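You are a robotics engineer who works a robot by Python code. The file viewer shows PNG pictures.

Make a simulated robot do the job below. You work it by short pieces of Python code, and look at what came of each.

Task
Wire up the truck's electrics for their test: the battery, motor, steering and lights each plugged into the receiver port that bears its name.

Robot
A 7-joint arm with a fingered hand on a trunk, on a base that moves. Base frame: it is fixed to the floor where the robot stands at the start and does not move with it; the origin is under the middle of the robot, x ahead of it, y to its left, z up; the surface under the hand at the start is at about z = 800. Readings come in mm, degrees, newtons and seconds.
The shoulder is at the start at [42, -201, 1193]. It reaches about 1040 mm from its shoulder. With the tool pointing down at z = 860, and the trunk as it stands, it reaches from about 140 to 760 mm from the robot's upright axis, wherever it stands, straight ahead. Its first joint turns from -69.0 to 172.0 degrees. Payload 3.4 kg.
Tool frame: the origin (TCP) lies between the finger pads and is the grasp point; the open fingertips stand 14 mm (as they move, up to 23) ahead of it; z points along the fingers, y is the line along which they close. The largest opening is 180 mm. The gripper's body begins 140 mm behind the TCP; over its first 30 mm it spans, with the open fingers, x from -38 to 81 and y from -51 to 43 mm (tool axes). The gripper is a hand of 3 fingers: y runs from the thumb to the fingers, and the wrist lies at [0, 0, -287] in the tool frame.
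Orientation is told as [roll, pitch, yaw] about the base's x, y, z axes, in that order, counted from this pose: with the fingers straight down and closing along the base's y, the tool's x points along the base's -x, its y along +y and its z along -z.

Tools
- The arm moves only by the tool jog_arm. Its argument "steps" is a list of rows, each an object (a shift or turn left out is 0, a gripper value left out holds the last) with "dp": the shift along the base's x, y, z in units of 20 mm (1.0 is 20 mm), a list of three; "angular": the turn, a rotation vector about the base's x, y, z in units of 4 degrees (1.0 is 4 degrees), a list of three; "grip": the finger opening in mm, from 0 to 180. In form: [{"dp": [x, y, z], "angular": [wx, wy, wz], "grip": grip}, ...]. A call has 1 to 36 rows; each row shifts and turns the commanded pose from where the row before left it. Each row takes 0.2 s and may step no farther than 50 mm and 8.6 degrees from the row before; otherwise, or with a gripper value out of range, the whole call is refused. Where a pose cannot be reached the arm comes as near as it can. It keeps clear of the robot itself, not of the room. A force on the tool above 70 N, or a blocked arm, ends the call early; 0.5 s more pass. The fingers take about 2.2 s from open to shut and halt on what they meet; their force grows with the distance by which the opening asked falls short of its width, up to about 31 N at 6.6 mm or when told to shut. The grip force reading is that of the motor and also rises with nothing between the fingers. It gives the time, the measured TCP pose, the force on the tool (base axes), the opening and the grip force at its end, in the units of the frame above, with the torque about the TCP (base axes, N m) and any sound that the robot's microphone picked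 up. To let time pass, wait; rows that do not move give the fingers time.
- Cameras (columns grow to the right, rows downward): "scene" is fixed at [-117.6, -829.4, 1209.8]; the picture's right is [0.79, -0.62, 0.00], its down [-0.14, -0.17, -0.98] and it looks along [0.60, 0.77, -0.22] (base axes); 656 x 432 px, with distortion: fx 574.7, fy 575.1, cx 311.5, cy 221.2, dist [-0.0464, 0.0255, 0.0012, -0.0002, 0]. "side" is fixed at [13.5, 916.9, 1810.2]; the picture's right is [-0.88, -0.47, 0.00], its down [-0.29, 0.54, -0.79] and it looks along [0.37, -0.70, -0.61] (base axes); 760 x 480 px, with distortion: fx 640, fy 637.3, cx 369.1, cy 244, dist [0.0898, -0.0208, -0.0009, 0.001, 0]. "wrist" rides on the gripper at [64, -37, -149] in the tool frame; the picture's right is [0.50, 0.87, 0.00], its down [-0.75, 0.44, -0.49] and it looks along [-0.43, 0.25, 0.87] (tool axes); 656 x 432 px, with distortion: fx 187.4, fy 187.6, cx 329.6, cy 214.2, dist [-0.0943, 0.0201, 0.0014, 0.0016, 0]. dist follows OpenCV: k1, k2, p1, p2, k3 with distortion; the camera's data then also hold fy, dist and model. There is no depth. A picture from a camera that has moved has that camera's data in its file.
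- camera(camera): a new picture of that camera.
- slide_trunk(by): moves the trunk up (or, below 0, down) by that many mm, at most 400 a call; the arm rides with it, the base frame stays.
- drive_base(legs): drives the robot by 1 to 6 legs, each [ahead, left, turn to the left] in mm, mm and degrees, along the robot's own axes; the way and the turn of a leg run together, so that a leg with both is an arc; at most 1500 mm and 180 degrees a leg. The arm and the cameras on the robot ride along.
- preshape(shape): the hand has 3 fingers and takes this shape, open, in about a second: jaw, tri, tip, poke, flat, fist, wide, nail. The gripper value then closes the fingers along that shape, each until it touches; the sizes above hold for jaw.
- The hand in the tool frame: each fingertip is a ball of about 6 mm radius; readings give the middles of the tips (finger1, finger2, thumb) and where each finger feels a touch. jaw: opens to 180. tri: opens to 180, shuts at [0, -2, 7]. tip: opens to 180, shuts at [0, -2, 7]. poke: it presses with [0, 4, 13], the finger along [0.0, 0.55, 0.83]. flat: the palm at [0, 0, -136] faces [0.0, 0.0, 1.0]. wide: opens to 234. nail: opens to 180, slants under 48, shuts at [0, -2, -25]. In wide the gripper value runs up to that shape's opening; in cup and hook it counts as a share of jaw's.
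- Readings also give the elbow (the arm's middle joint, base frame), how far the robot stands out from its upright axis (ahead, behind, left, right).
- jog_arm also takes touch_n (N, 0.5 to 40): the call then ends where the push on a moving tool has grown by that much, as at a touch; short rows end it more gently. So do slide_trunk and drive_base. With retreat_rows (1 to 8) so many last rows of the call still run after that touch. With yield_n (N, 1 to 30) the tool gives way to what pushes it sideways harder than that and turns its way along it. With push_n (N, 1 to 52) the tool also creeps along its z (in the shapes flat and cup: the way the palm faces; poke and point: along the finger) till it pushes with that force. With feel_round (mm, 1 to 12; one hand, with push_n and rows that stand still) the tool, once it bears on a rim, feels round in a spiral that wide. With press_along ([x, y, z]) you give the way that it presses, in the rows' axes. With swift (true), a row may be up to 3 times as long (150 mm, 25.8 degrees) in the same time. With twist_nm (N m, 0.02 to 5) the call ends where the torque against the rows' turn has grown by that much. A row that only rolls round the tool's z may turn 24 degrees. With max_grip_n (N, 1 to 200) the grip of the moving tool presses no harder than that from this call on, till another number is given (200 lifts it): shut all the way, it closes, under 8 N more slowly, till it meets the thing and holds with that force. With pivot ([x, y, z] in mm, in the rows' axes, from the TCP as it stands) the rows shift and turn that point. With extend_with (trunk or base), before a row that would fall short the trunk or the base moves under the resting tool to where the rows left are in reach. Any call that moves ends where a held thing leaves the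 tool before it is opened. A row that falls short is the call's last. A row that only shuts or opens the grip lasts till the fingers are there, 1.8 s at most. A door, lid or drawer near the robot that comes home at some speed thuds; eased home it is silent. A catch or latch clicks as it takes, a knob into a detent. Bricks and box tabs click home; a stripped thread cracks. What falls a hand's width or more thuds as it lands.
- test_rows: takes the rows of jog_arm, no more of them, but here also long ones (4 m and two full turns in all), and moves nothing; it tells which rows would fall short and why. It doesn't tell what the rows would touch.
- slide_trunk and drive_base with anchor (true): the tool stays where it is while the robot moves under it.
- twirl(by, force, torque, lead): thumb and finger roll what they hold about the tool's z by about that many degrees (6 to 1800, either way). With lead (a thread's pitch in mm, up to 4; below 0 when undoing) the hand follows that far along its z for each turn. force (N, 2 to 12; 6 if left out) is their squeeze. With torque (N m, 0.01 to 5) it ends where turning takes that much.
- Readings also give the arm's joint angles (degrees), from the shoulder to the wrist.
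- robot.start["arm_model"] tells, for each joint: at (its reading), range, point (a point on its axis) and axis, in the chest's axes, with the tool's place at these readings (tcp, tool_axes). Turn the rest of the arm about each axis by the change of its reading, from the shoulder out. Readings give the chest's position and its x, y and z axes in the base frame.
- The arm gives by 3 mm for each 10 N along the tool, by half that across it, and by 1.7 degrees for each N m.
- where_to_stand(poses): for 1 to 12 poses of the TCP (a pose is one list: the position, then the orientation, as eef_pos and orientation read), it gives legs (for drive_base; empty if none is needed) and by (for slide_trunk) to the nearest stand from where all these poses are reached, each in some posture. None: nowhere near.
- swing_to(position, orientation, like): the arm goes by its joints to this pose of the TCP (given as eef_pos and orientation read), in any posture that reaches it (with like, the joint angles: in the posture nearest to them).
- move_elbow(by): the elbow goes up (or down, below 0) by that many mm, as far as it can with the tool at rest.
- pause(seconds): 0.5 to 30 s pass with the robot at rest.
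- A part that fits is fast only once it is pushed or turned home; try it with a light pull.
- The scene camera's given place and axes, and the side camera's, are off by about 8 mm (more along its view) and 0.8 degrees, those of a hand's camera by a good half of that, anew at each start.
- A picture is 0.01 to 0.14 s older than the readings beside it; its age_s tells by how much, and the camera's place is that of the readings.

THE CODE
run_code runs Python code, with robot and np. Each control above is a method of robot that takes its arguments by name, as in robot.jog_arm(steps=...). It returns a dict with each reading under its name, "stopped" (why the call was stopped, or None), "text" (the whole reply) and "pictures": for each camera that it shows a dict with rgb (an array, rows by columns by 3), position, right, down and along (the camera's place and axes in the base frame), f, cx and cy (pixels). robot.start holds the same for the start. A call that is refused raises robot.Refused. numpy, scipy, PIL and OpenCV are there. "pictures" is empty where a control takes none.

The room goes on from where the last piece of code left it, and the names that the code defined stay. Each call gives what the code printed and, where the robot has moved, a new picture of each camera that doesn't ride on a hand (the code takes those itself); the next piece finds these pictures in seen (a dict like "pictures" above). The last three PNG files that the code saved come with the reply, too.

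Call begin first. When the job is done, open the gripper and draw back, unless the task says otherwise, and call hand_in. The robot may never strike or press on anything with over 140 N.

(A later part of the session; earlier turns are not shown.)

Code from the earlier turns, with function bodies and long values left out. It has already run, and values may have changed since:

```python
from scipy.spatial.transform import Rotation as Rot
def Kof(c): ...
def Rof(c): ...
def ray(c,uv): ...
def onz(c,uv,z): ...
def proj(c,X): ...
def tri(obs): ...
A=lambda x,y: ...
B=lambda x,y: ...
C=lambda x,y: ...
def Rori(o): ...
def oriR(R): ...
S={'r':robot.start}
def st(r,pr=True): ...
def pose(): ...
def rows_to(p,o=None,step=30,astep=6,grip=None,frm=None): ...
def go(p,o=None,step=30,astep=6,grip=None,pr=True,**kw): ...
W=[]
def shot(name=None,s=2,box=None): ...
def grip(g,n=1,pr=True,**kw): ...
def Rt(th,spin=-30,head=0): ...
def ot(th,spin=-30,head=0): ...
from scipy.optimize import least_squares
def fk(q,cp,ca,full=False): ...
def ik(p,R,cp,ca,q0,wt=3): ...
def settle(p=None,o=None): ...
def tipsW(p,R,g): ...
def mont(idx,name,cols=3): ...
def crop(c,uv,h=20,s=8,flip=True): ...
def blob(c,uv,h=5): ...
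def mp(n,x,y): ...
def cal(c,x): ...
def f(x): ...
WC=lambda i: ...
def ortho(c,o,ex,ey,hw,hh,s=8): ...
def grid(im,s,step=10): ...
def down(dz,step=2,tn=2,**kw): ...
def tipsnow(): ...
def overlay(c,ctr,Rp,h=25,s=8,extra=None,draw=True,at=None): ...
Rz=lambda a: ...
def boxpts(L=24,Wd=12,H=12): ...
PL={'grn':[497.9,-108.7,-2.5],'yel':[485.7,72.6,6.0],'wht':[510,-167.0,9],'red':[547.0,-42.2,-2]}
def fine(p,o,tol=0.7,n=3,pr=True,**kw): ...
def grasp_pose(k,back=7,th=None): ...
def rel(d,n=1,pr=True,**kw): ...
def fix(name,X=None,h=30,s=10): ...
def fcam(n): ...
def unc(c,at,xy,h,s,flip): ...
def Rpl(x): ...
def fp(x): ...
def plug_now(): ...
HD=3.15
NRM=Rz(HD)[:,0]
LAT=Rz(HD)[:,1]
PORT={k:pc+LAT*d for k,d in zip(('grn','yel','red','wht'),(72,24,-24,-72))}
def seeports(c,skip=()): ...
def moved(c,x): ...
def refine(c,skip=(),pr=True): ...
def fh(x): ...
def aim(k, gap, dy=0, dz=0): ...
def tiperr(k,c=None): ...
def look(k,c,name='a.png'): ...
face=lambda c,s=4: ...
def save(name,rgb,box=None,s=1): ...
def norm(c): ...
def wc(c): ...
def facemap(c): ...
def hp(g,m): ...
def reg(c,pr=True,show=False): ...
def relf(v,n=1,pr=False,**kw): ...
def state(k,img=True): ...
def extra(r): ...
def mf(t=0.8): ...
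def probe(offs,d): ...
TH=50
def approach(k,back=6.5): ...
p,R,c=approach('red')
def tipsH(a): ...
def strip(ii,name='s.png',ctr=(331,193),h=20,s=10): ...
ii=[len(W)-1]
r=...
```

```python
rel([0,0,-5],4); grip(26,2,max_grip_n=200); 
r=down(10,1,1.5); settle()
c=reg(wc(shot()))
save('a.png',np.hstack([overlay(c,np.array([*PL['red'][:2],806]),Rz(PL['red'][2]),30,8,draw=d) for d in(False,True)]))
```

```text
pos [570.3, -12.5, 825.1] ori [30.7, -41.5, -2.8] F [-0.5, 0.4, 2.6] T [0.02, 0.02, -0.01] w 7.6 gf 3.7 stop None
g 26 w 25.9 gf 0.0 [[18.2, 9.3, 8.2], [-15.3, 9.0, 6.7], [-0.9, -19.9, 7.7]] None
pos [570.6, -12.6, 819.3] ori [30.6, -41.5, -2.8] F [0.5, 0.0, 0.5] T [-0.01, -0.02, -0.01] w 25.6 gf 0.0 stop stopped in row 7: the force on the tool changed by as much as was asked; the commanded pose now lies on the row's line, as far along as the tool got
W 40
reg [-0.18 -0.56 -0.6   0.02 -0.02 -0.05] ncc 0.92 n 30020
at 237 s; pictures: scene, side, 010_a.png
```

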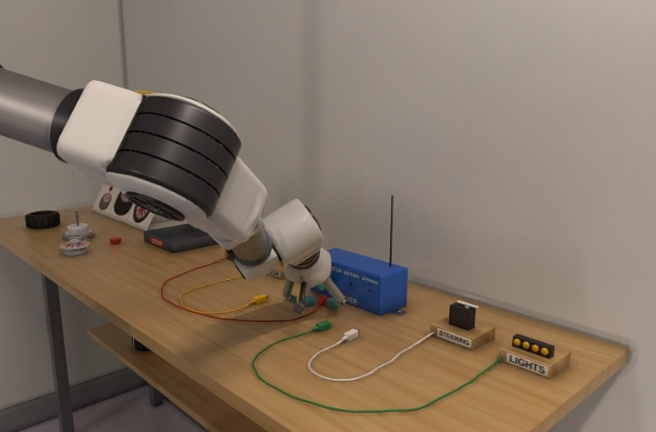

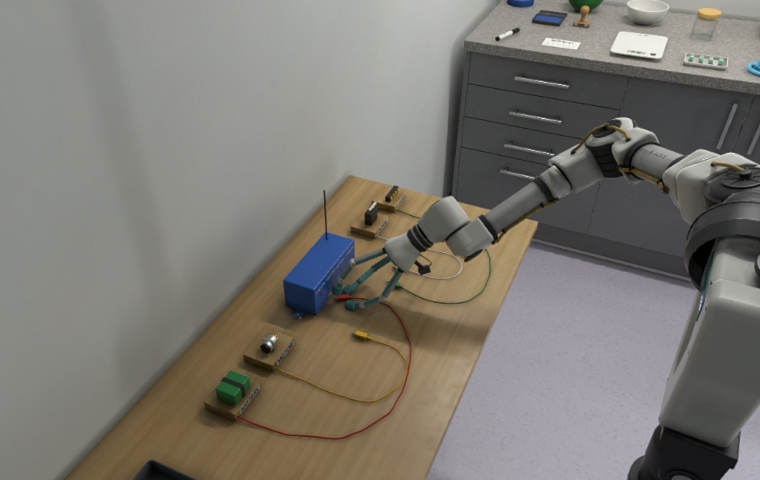

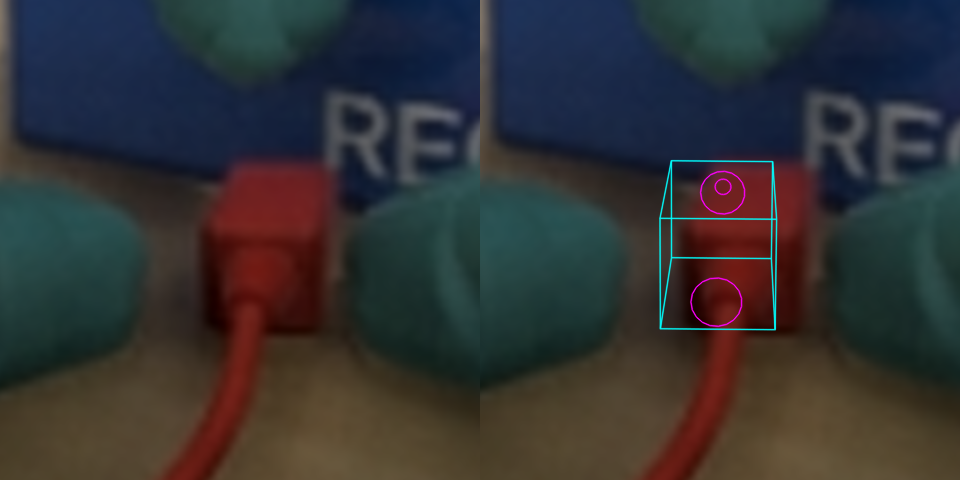

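```python
rel([1.1,-1.3,0.0])
ii=[]
for g in (19,17.5,16.5,15.5):
    r=grip(g,3,pr=False); 
    for t in(0.5,2.5):
        F=mf(t); r=S['r']; print(g,'gf',r['grasp_force'],'w',r['width'],[x is not None for x in r.get('touch',[])],F,tipsH(39).ravel())
    shot(); ii.append(len(W)-1)
strip(ii)
```

```text
pos [572.1, -14.5, 819.4] ori [30.6, -41.5, -2.8] F [-0.2, 0.0, -0.2] T [-0.01, -0.01, -0.01] w 26.6 gf 0.1 stop None
19 gf 1.6 w 17.9 [True, False, True] [0.33 0.   0.34] [  1.25  10.59  -9.38  13.58   0.32   5.1    0.57 -12.63  -9.55]
19 gf 0.7 w 16.5 [True, False, True] [ 0.15 -0.04  0.05] [  1.33  10.98  -9.3   14.43   0.22   6.72   0.57 -12.63  -9.55]
W 41
17.5 gf 0.0 w 16.9 [] [ 0.1  -0.01  0.53] [  1.29  13.23 -10.43  14.43   0.22   6.72   0.57 -12.63  -9.55]
17.5 gf 0.0 w 16.9 [] [ 0.05  0.06 -0.08] [  1.29  13.23 -10.43  14.43   0.22   6.72   0.57 -12.63  -9.55]
W 42
16.5 gf 0.0 w 16.1 [] [-0.06 -0.13 -0.2 ] [  1.29  13.23 -10.43  13.42  -0.13   4.44   0.57 -12.63  -9.55]
16.5 gf 0.0 w 16.1 [] [ 0.07  0.05 -0.08] [  1.29  13.23 -10.43  13.42  -0.13   4.44   0.57 -12.63  -9.55]
W 43
15.5 gf 0.2 w 14.4 [True, False, True] [ 0.17 -0.02  0.02] [  1.37  11.06 -10.03  13.42  -0.13   4.44   1.81 -11.56  -9.63]
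15.5 gf 0.1 w 14.4 [True, False, True] [ 0.07 -0.12  0.09] [  1.96  11.27  -9.16  13.42  -0.13   4.44   1.81 -11.56  -9.63]
W 44
at 254 s; pictures: scene, side, 011_s.png
```

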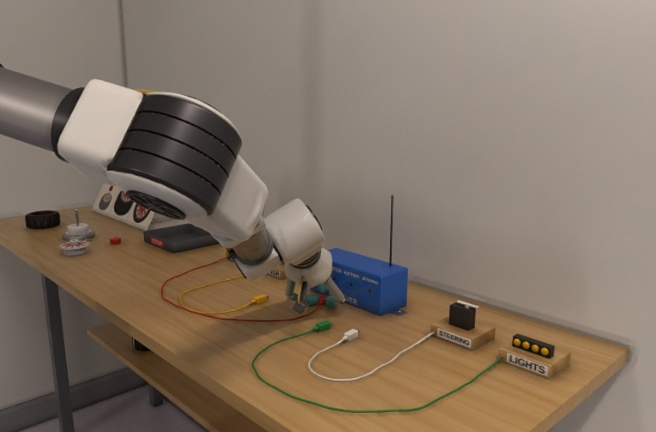

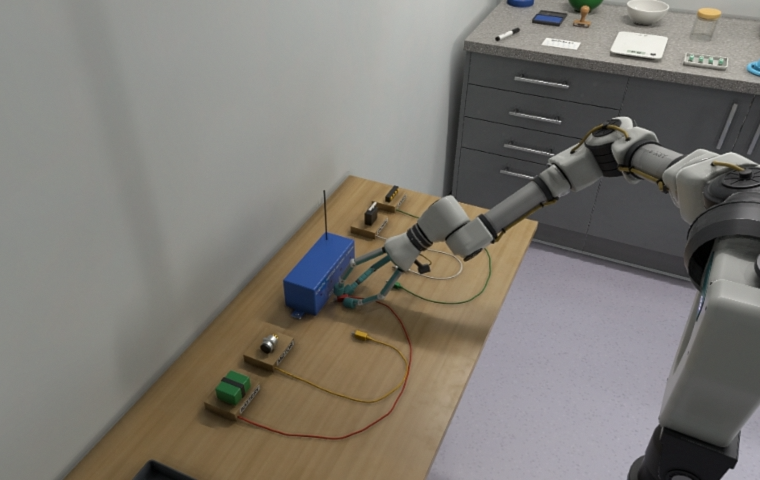

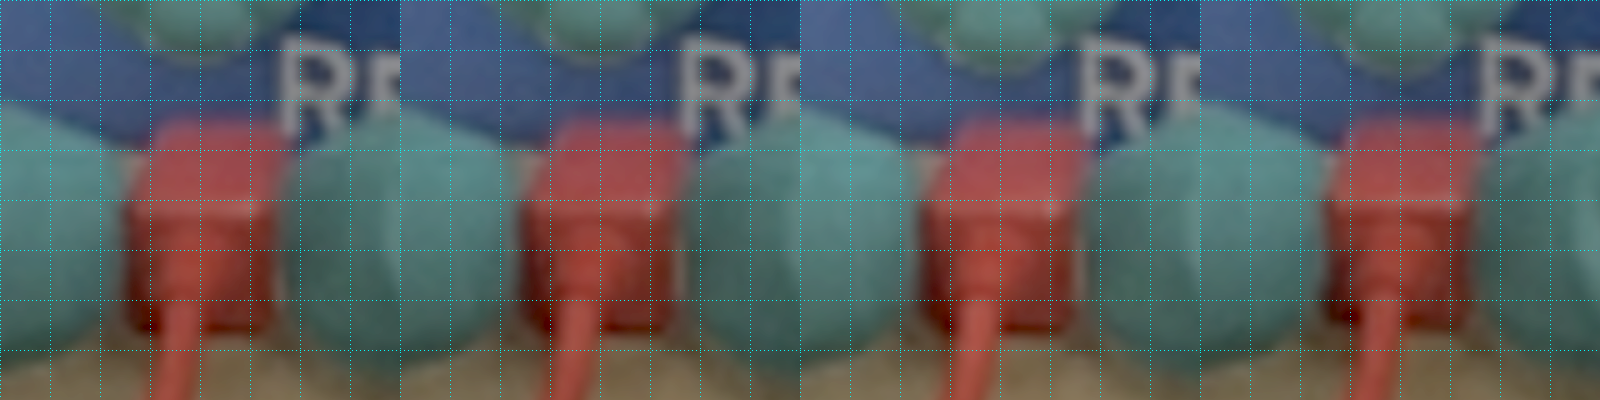

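```python
ii=[]
for g in (14.5,13.5,12.5,11.5):
    r=grip(g,3,pr=False); 
    for t in(0.5,2.5):
        F=mf(t); r=S['r']; print(g,'gf',r['grasp_force'],'w',r['width'],[x is not None for x in r.get('touch',[])],F,tipsH(39).ravel())
    shot(); ii.append(len(W)-1)
    if r.get('touch') and r['touch'][1] is not None: break
strip(ii)
```

```text
14.5 gf 0.1 w 15.4 [True, False, True] [-0.05  0.17 -0.22] [  1.96  11.27  -9.16  13.42  -0.13   4.44   0.66 -11.58  -9.13]
14.5 gf 0.1 w 14.7 [True, False, True] [-0.14  0.06  0.11] [  1.58  10.4  -10.55  13.42  -0.13   4.44   0.8  -11.66 -10.36]
W 45
13.5 gf 0.0 w 12.3 [True, False, True] [-0.05 -0.14 -0.11] [  3.25  11.7   -8.87  11.26   0.39   5.6    1.2  -11.17  -9.73]
13.5 gf 0.0 w 12.3 [True, False, True] [-0.02  0.18 -0.11] [  2.57   9.84  -9.84  11.26   0.39   5.6    1.2  -11.17  -9.73]
W 46
12.5 gf 0.1 w 10.7 [True, False, True] [ 0.01  0.12 -0.08] [  2.74  11.3   -9.64  10.51   0.14   3.93   2.07 -10.84  -8.86]
12.5 gf 0.0 w 13.3 [True, False, True] [ 0.11 -0.07 -0.33] [  1.26   9.59  -9.22  10.51   0.14   3.93   2.07 -10.84  -8.86]
W 47
11.5 gf 0.1 w 12.9 [True, False, True] [ 0.06  0.06 -0.43] [  1.35  10.25  -8.96  13.53   0.58   5.34   0.92 -11.1   -9.13]
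11.5 gf 0.1 w 10.3 [True, False, True] [-0.04 -0.04 -0.05] [  1.93  11.41  -8.42  13.53   0.58   5.34   1.92 -10.66  -9.65]
W 48
at 271 s; pictures: scene, side, 012_s.png
```

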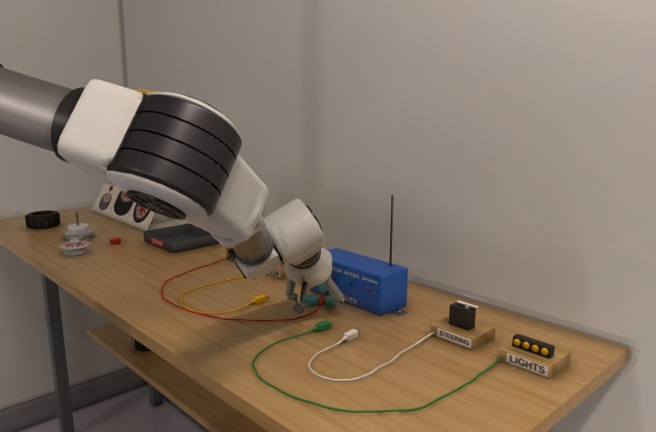

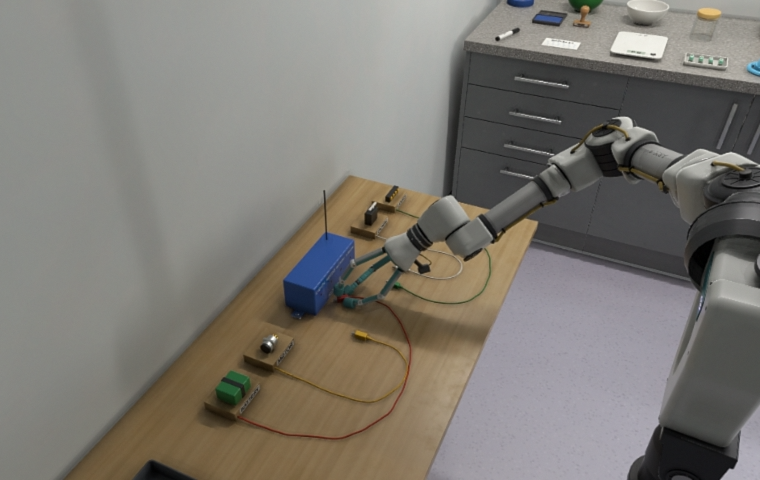

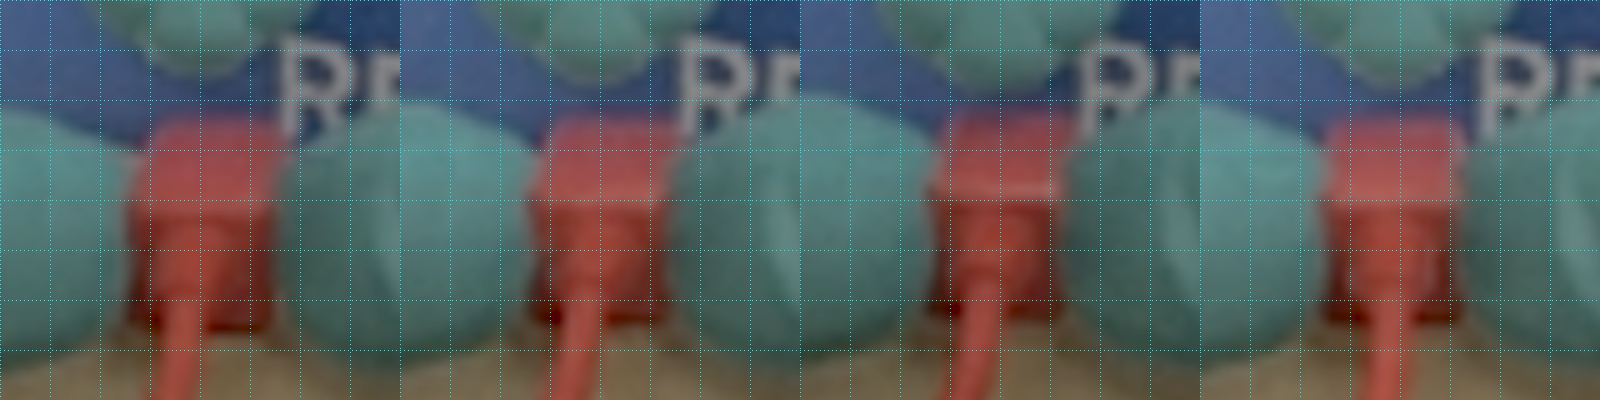

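```python
ii=[]
for g in (10,8.5,7):
    r=grip(g,3,pr=False); 
    for t in(0.5,2):
        F=mf(t); r=S['r']; print(g,'gf',r['grasp_force'],'w',r['width'],[x is not None for x in r.get('touch',[])],F,tipsH(39).ravel())
    shot(); ii.append(len(W)-1)
    if r.get('touch') and r['touch'][1] is not None: break
strip(ii)
```

```text
10 gf 0.0 w 10.4 [True, False, True] [ 0.01 -0.27  0.07] [ 2.9   9.56 -8.98 12.13 -0.6   2.91  2.15 -9.87 -9.55]
10 gf 0.1 w 9.5 [True, False, True] [ 0.04 -0.07 -0.22] [ 1.9  10.15 -8.15 12.13 -0.6   2.91  2.15 -9.87 -9.55]
W 49
8.5 gf 0.2 w 8.8 [True, False, True] [ 0.12 -0.21 -0.36] [  3.04  10.51  -9.13  12.13  -0.6    2.91   2.67 -10.3  -10.32]
8.5 gf 0.0 w 8.8 [True, False, True] [ 0.23 -0.12 -0.13] [ 3.04 10.51 -9.13 12.13 -0.6   2.91  1.08 -9.44 -8.32]
W 50
7 gf 0.1 w 7.0 [True, False, True] [ 0.22 -0.26  0.15] [ 3.04 10.51 -9.13 11.9   0.18  2.64  2.39 -9.4  -9.25]
7 gf 0.0 w 7.7 [True, False, True] [-0.25 -0.29 -0.04] [ 3.04 10.51 -9.13 11.9   0.18  2.64  2.39 -9.4  -9.25]
W 51
at 282 s; pictures: scene, side, 013_s.png
```

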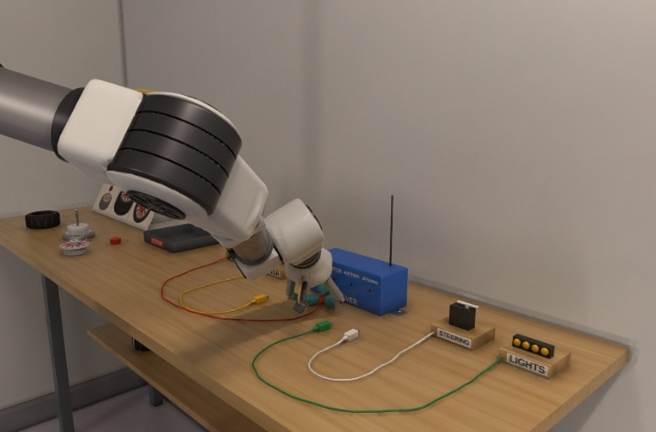

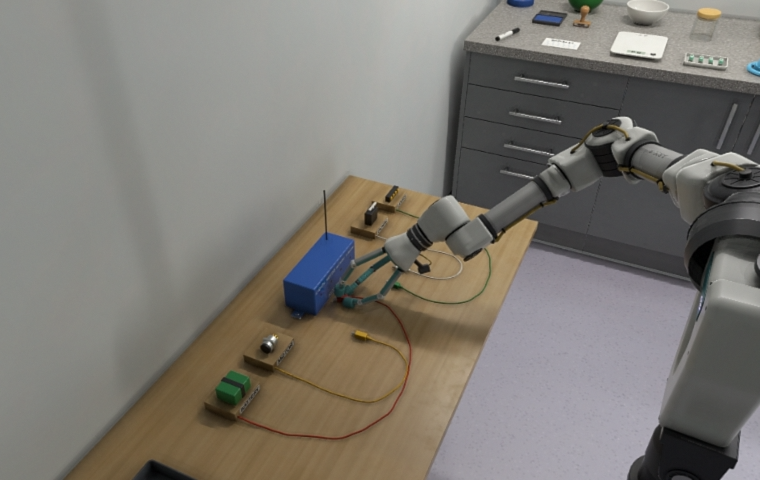

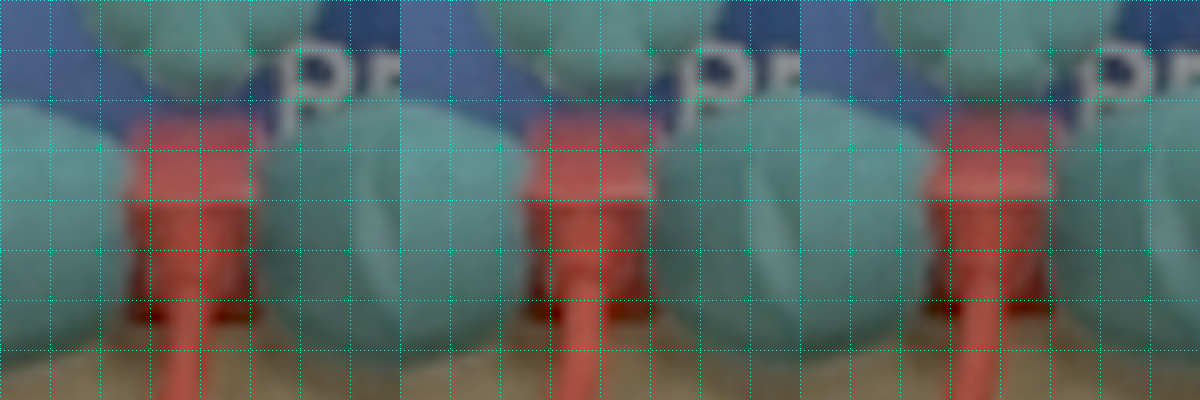

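```python
ii=[len(W)-1]
r=rel([0,0,10],5); 
for t in (0.5,5):
    F=mf(t); r=S['r']; print(r['grasp_force'],r['width'],r.get('touch'),F); print(tipsH(39).ravel()); shot(); ii.append(len(W)-1)
strip(ii)
```

```text
pos [572.9, -15.2, 829.3] ori [30.6, -41.5, -2.8] F [0.1, 0.0, -0.2] T [-0.01, -0.01, -0.01] w 7.7 gf 0.1 stop None
0.1 7.3 [[8.2, 2.4, 8.0], None, [1.2, -7.7, 7.4]] [-0.01  0.08 -0.08]
[ 2.15 10.93 -9.87 11.9   0.18  2.64  2.39 -9.4  -9.25]
W 52
0.2 8.0 [[6.6, 2.1, 6.1], None, [1.4, -9.4, 8.6]] [ 0.15  0.02 -0.15]
[  1.7    9.4   -8.38  11.9    0.18   2.64   2.89 -10.47  -8.81]
W 53
at 289 s; pictures: scene, side, 014_s.png
```

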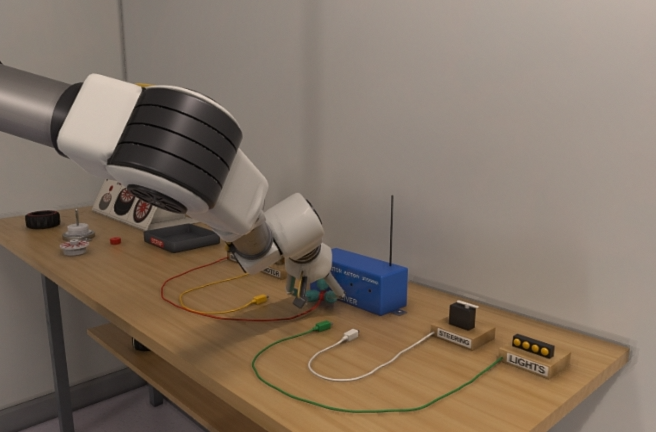

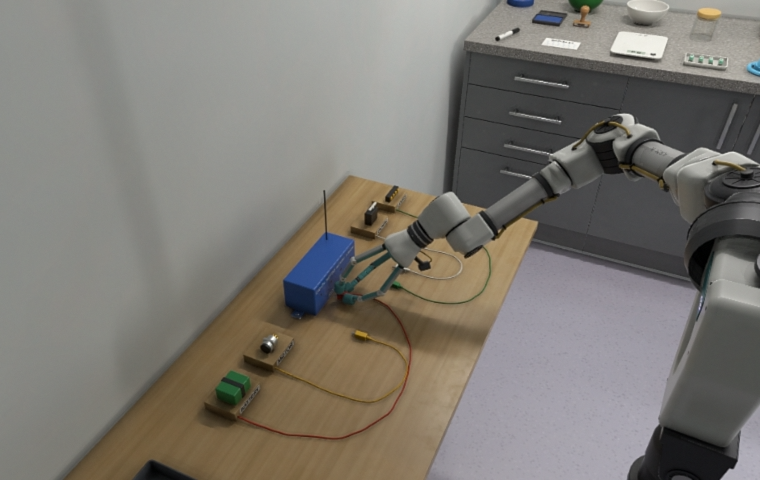

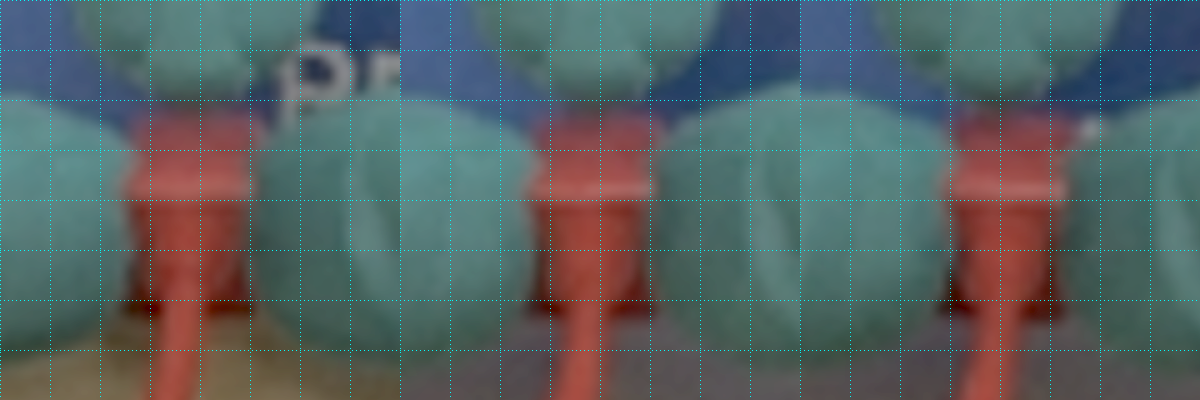

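```python
go([545,-35,845],ot(50,-30,25),step=8,astep=3)
go([510,-50,858],ot(50,-30,-20),step=8,astep=3); settle()
ii=[]
for j in range(4):
    mf(.7); shot(); ii.append(len(W)-1)
strip(ii)
c=reg(wc(W[-1])); cs=fcam('scene')
Rg=Rt(50,-30,0); HR=Rg.T.copy(); Hc=Rg.T@np.array([2.3+6.5,0,-12.0])
save('b.png',np.hstack([overlay(c,c['tcp']+c['R']@Hc,c['R']@HR,20,14)]+[overlay(cs,c['tcp']+c['R']@Hc,c['R']@HR,20,14,draw=d)[::-1,::-1] for d in(False,True)]))
```

```text
pos [544.4, -34.5, 846.0] ori [30.7, -42.0, -16.6] F [-0.1, 0.1, -0.3] T [0.0, 0.01, 0.03] w 8.3 gf 0.0 stop None
pos [511.8, -51.5, 859.8] ori [30.9, -41.2, -62.0] F [-0.1, 0.2, 0.1] T [-0.03, 0.0, 0.01] w 8.2 gf 0.0 stop None
W 54
W 55
W 56
W 57
reg [-0.17  0.39  0.47  0.08  0.01  0.04] ncc 0.8 n 19837
at 298 s; pictures: scene, side, 015_s.png, 016_b.png
```

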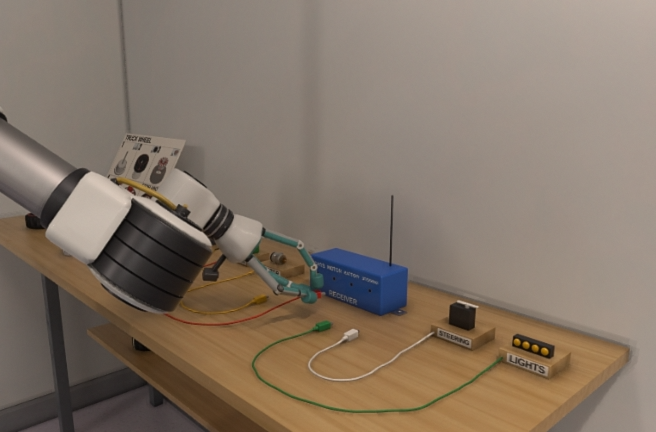

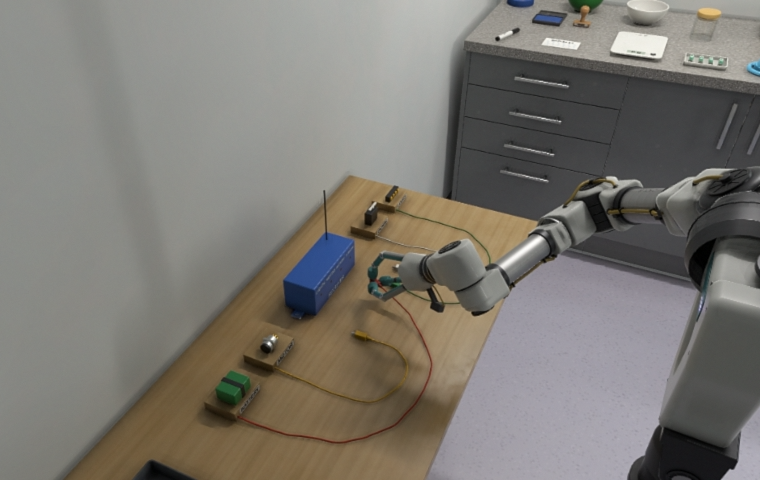

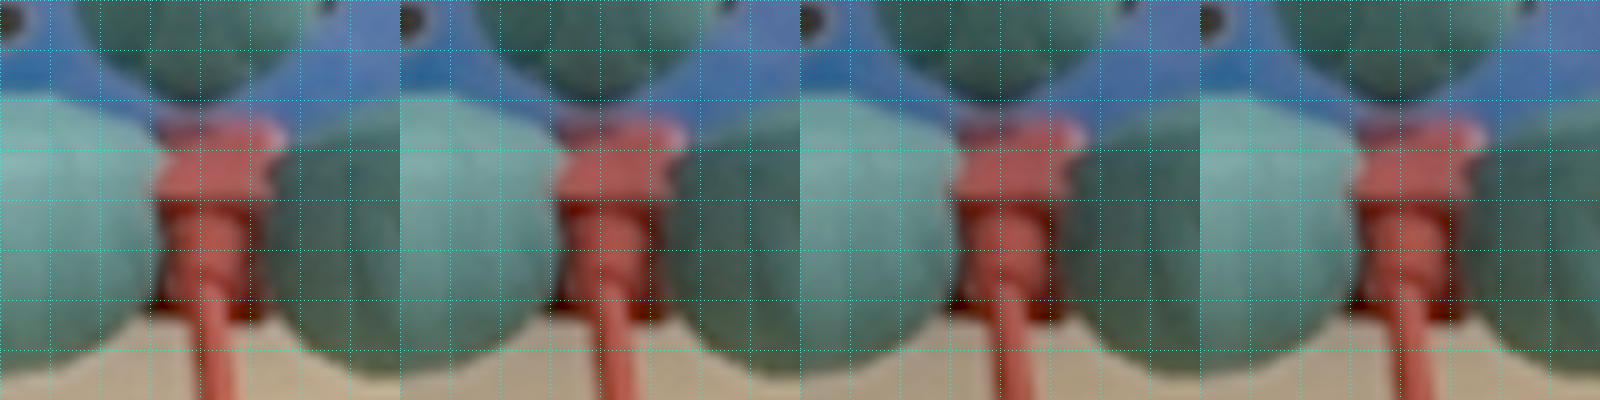

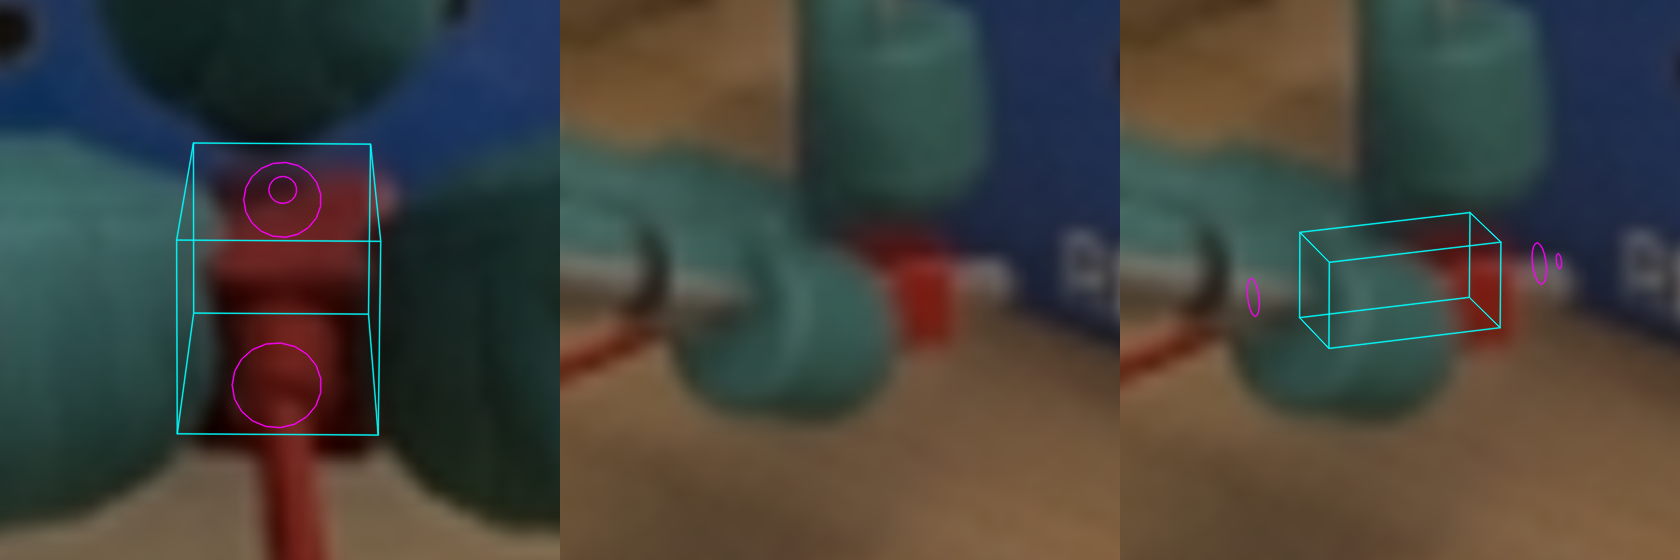

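```python
print(S['r']['joint angles'],S['r']['elbow'])
def fitplug(c,cs,feat,sfeat=None,h=20,s=14):
    global Hc,HR
    at_=c['tcp']+c['R']@Hc
    Wf=[(v,unc(c,at_,xy,h,s,True),np.array(wt,float)) for v,xy,wt in feat]
    Sf=[(v,unc(cs,at_,xy,h,s,False),np.array(wt,float)) for v,xy,wt in (sfeat or [])]
    def f(x):
        Rp=HR@Rot.from_rotvec(np.radians(x[3:])).as_matrix()
        T=lambda v:c['tcp']+c['R']@(Hc+x[:3]+Rp@np.array(v,float))
        return np.r_[np.concatenate([(proj(c,T(v))[0]-u)*wt for v,u,wt in Wf]+[(proj(cs,T(v))[0]-u)*wt for v,u,wt in Sf]),x[:3]/3*.3,x[3:]/10*.3]
    ss=least_squares(f,np.zeros(6)); print('d',ss.x,'res',ss.fun[:-6])
    Hc=Hc+ss.x[:3]; HR=HR@Rot.from_rotvec(np.radians(ss.x[3:])).as_matrix()
    print('in hand',Rt(TH,-30,0)@Hc,Rot.from_matrix(Rt(TH,-30,0)@HR).as_euler('ZYX',degrees=True))
fitplug(c,cs,[([11.6,0,5.8],(301,167),(1,1)),([-11.8,0,5.6],(290,270),(.4,.7)),([-11.8,5.7,-5.7],(192,446),(1,1)),([-11.8,-5.7,-5.7],(372,458),(1,1)),([-20,0,0],(287,400),(.6,.4))],
 [([22,0,0],(452,277),(1,1.2)),([12,0,0],(383,286),(.7,.7))])
save('b.png',np.hstack([overlay(c,c['tcp']+c['R']@Hc,c['R']@HR,20,14),overlay(cs,c['tcp']+c['R']@Hc,c['R']@HR,20,14)[::-1,::-1]]))
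def aim(k,gap,dy=0,dz=0):
    a=HR[:,0]; Rg=Rt(TH,-30,HD); v=Rg@a
    Q=Rot.align_vectors([NRM],[v])[0].as_matrix(); R=Q@Rg
    return PORT[k]-NRM*gap+LAT*dy+[0,0,dz]-R@(Hc+22*a),R
p,R=aim('red',8); print(p,oriR(R))
go(p-NRM*25,oriR(R),step=8,astep=3); fine(p,oriR(R),tol=2)
c=state('red'); print(S['r']['joint angles'],S['r']['elbow'])
```

```text
[47.2, 44.5, -79.2, 115.0, 2.6, -85.7, 34.4] [115.6, -280.0, 1052.4]
d [-0.16 -0.85  2.92  3.05 -0.45 -1.03] res [-0.   -0.16 -0.1  -0.1   0.24  0.12 -0.29  0.14  0.11 -0.22  0.02 -0.08 -0.07 -0.07]
in hand [ 10.85  -0.82 -14.1 ] [-1.05 -0.42  3.06]
[572.13 -59.56 858.06] [ 30.42 -41.24 -37.49]
pos [545.2, -60.1, 855.0] ori [30.3, -41.2, -38.0] F [-0.2, 0.3, -0.5] T [-0.04, -0.01, 0.0] w 8.0 gf 0.1 stop None
pos [572.6, -60.7, 858.3] ori [30.3, -41.0, -37.6] F [-0.1, 0.2, -1.0] T [-0.02, 0.02, 0.0] w 8.0 gf 0.0 stop None
W 58
tip [-7.61 -0.55 -0.41] F [-0.1  -0.15 -0.16] gf 0.0 w 8.0 [[9.2, 4.9, 6.8], [-8.3, 5.0, 7.4], [0.1, -11.4, 7.5]]
[52.5, 53.6, -80.8, 108.4, 11.4, -52.9, 15.3] [97.6, -326.3, 1097.5]
at 304 s; pictures: scene, side, 017_b.png, 018_a.png
```

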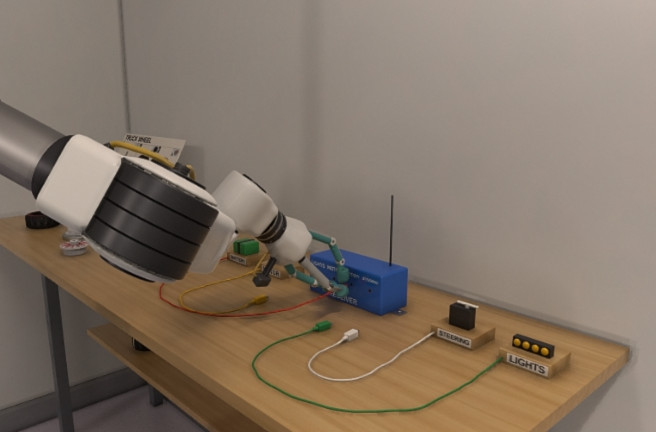

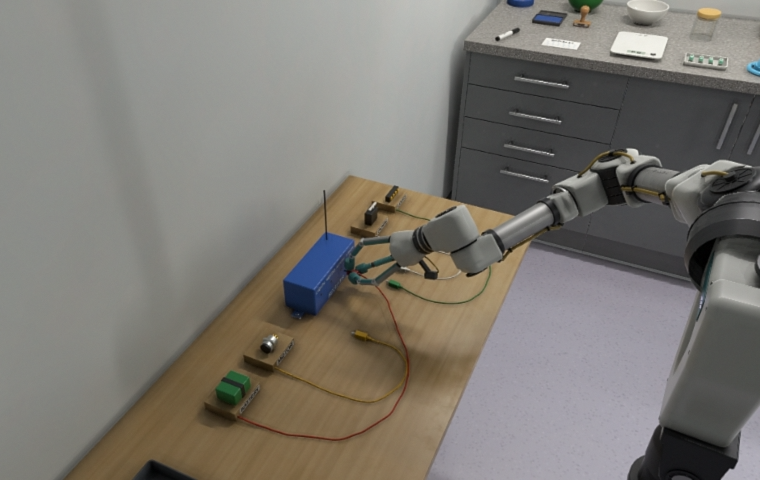

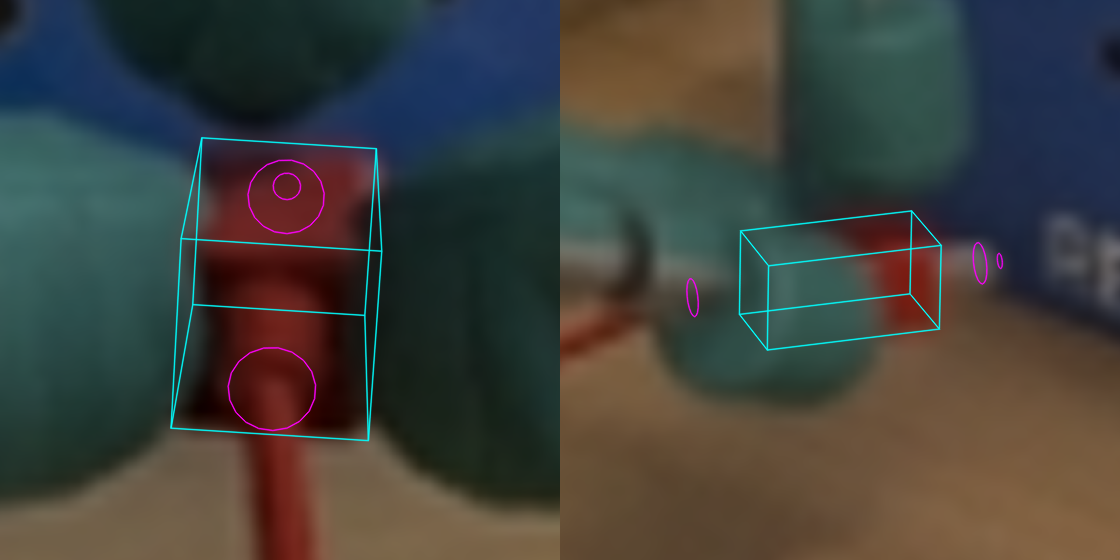

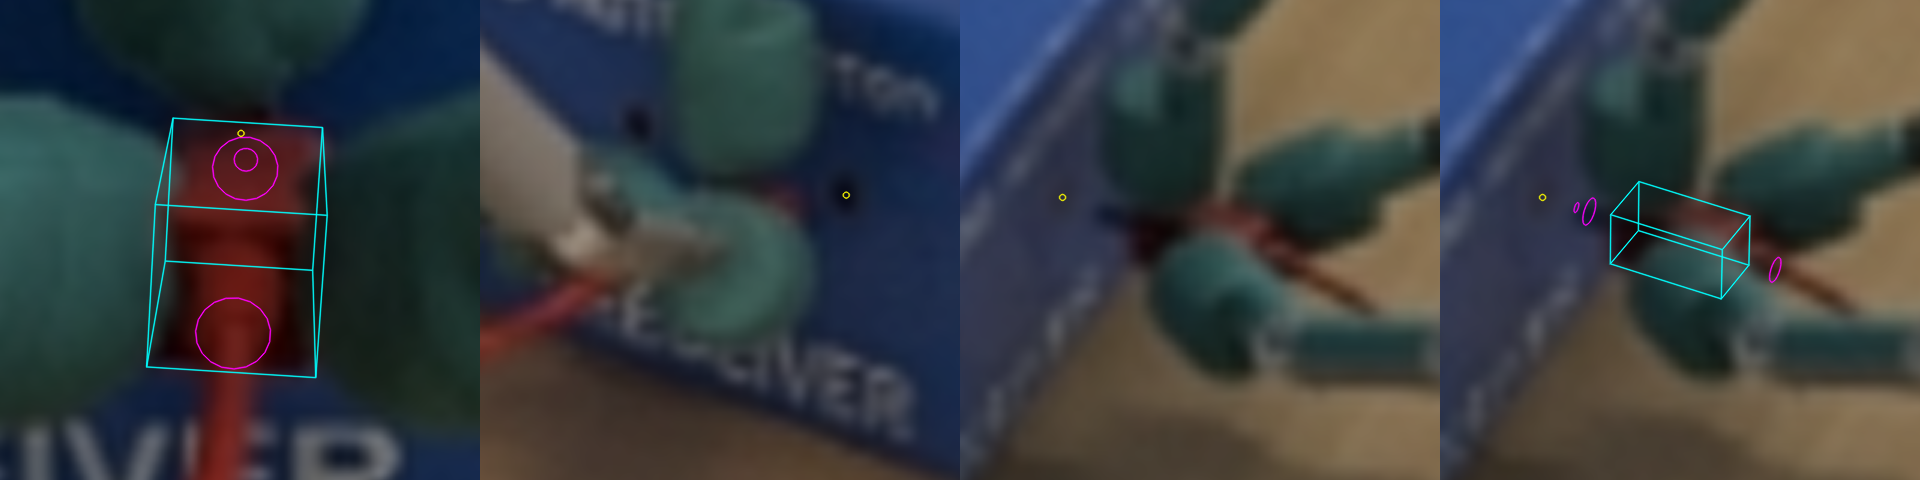

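```python
relf([0,.55,.5]); relf([4,0,0],3)
c=state('red',False)
r=relf([9,0,0],18,touch_n=2); print(r['ft_force'],extra(r))
c=state('red')
```

```text
W 59
tip [-3.85 -0.12 -0.25] F [-0.25  0.01  0.27] gf 0.1 w 8.0 [[9.2, 4.9, 6.8], [-8.3, 5.0, 7.4], [0.1, -11.4, 7.5]]
[0.6, -0.6, 0.0] ["stopped in row 16: the force on the tool changed by as much as was asked; the commanded pose now lies on the row's line, as far along as the tool got"]
W 60
tip [ 1.53 -0.18 -0.36] F [ 0.09 -0.29 -0.13] gf 0.0 w 7.7 [[9.2, 4.9, 6.8], [-8.3, 5.0, 7.4], [0.1, -11.4, 7.5]]
at 310 s; pictures: scene, side, 019_a.png
```

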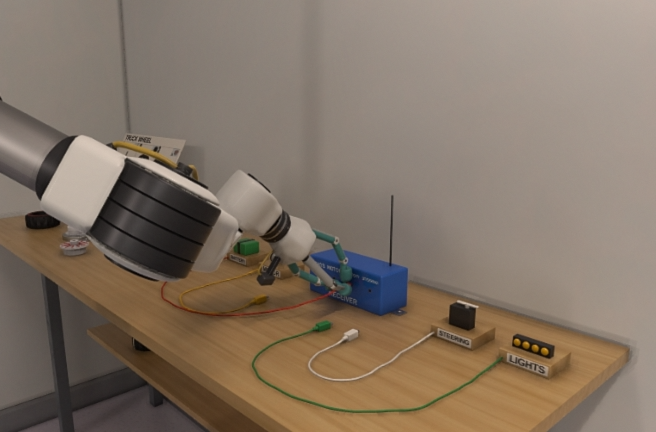

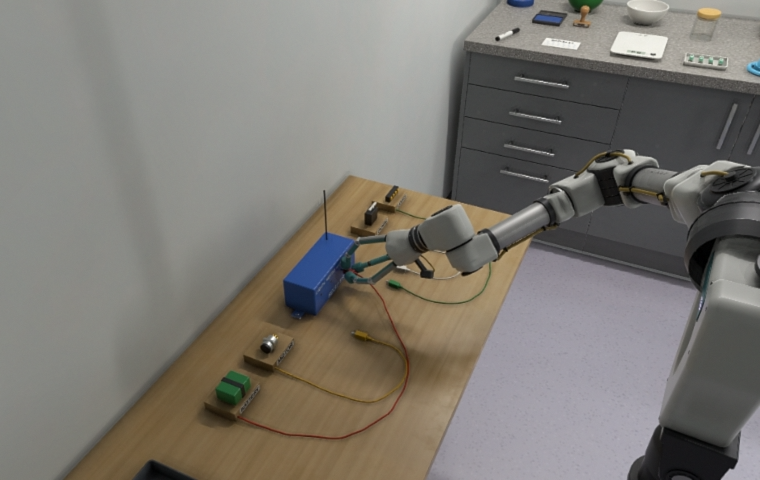

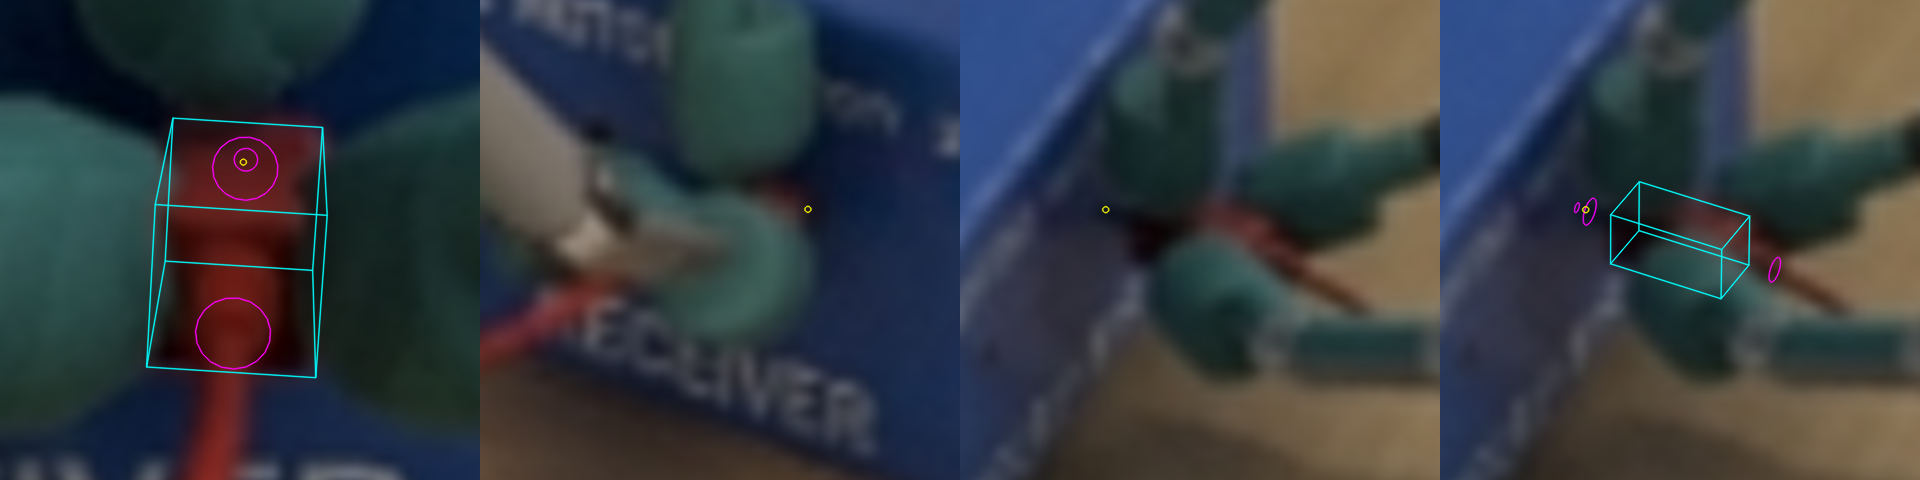

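```python
def creep(k,n,lim=5,step=1):
    ii=[]
    for j in range(n):
        r=relf([step,0,0],2); ex=extra(r); F=mf(.6); c=reg(wc(shot()),pr=False); ii.append(len(W)-1)
        print('tip',tiperr(k,c),'F',F,'gf',S['r']['grasp_force'],[x is not None for x in S['r'].get('touch',[])],ex,extra(S['r']))
        if np.linalg.norm(F)>lim or r['stopped']: break
    strip(ii[-4:]); return c
c=creep('red',5)
```

```text
W 61
tip [ 2.24 -0.44  0.28] F [-2.47  0.15  0.54] gf 0.0 [True, False, True] [] []
W 62
tip [ 2.96 -0.69  0.02] F [-3.59  0.24  0.68] gf 0.1 [True, False, True] [] []
W 63
tip [ 3.61 -0.39 -0.2 ] F [-4.61  0.07  0.55] gf 0.0 [True, False, True] [] []
W 64
tip [ 4.51 -0.46 -0.34] F [-5.72  0.    0.85] gf 0.1 [True, False, True] [] []
at 315 s; pictures: scene, side, 020_s.png
```

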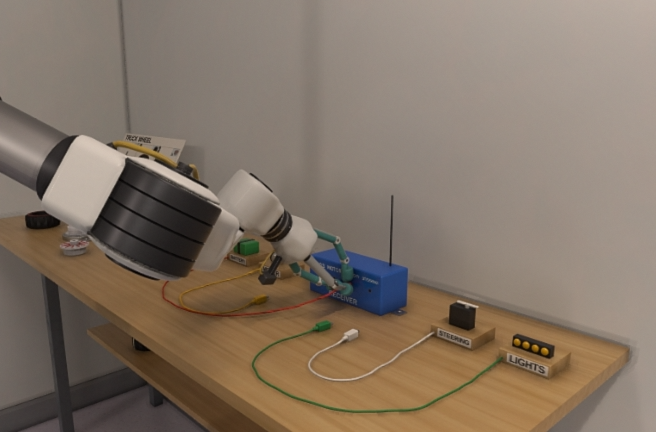

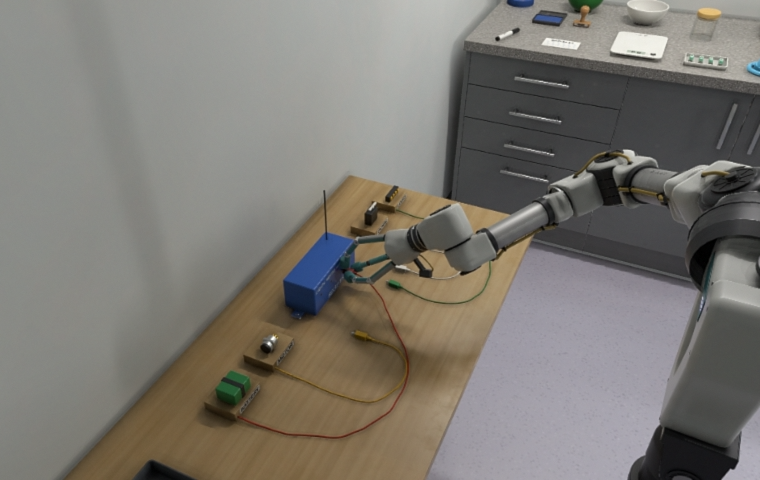

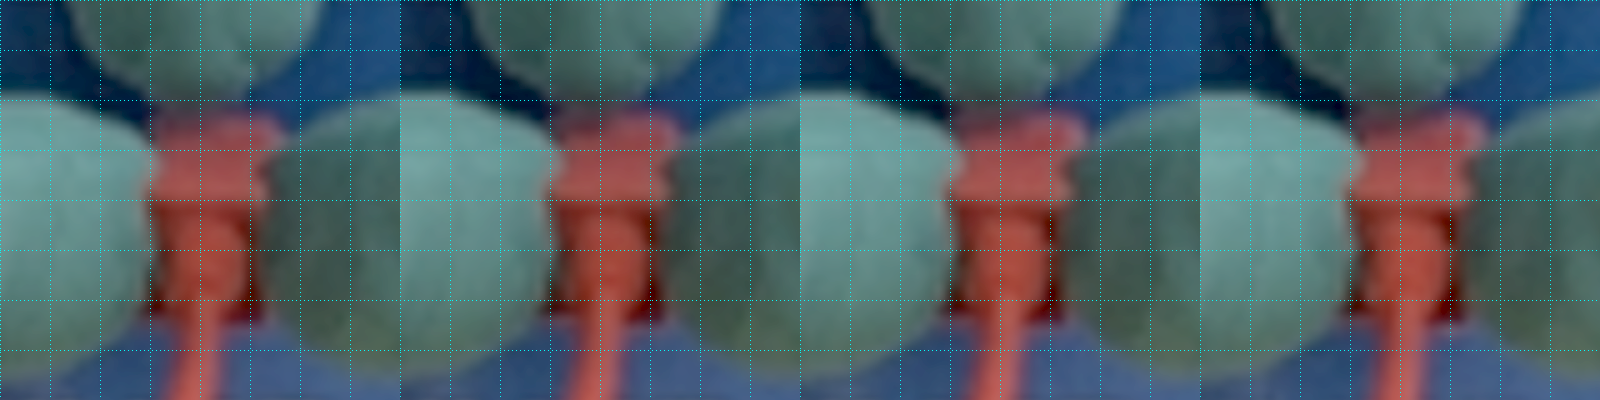

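```python
c=creep('red',6,lim=14)
look('red',c)
```

```text
W 65
tip [ 4.92 -0.53 -0.5 ] F [-6.63  0.28  1.18] gf 0.1 [True, False, True] [] []
W 66
tip [ 5.04 -0.53 -0.58] F [-7.14  0.03  0.68] gf 0.0 [True, False, True] [] []
W 67
tip [ 5.73 -0.75 -0.25] F [-7.83  0.52  1.39] gf 0.0 [True, False, True] [] []
W 68
tip [ 6.27 -0.49 -0.4 ] F [-9.27  0.27  1.26] gf 0.1 [True, False, True] [] []
W 69
tip [ 6.58 -0.33 -0.58] F [-9.7  -0.14  1.05] gf 0.1 [True, False, True] [] []
W 70
tip [ 8.72 -0.35 -0.25] F [-7.66 -0.18  1.13] gf 0.1 [True, False, True] [] []
at 323 s; pictures: scene, side, 021_s.png, 022_a.png
```

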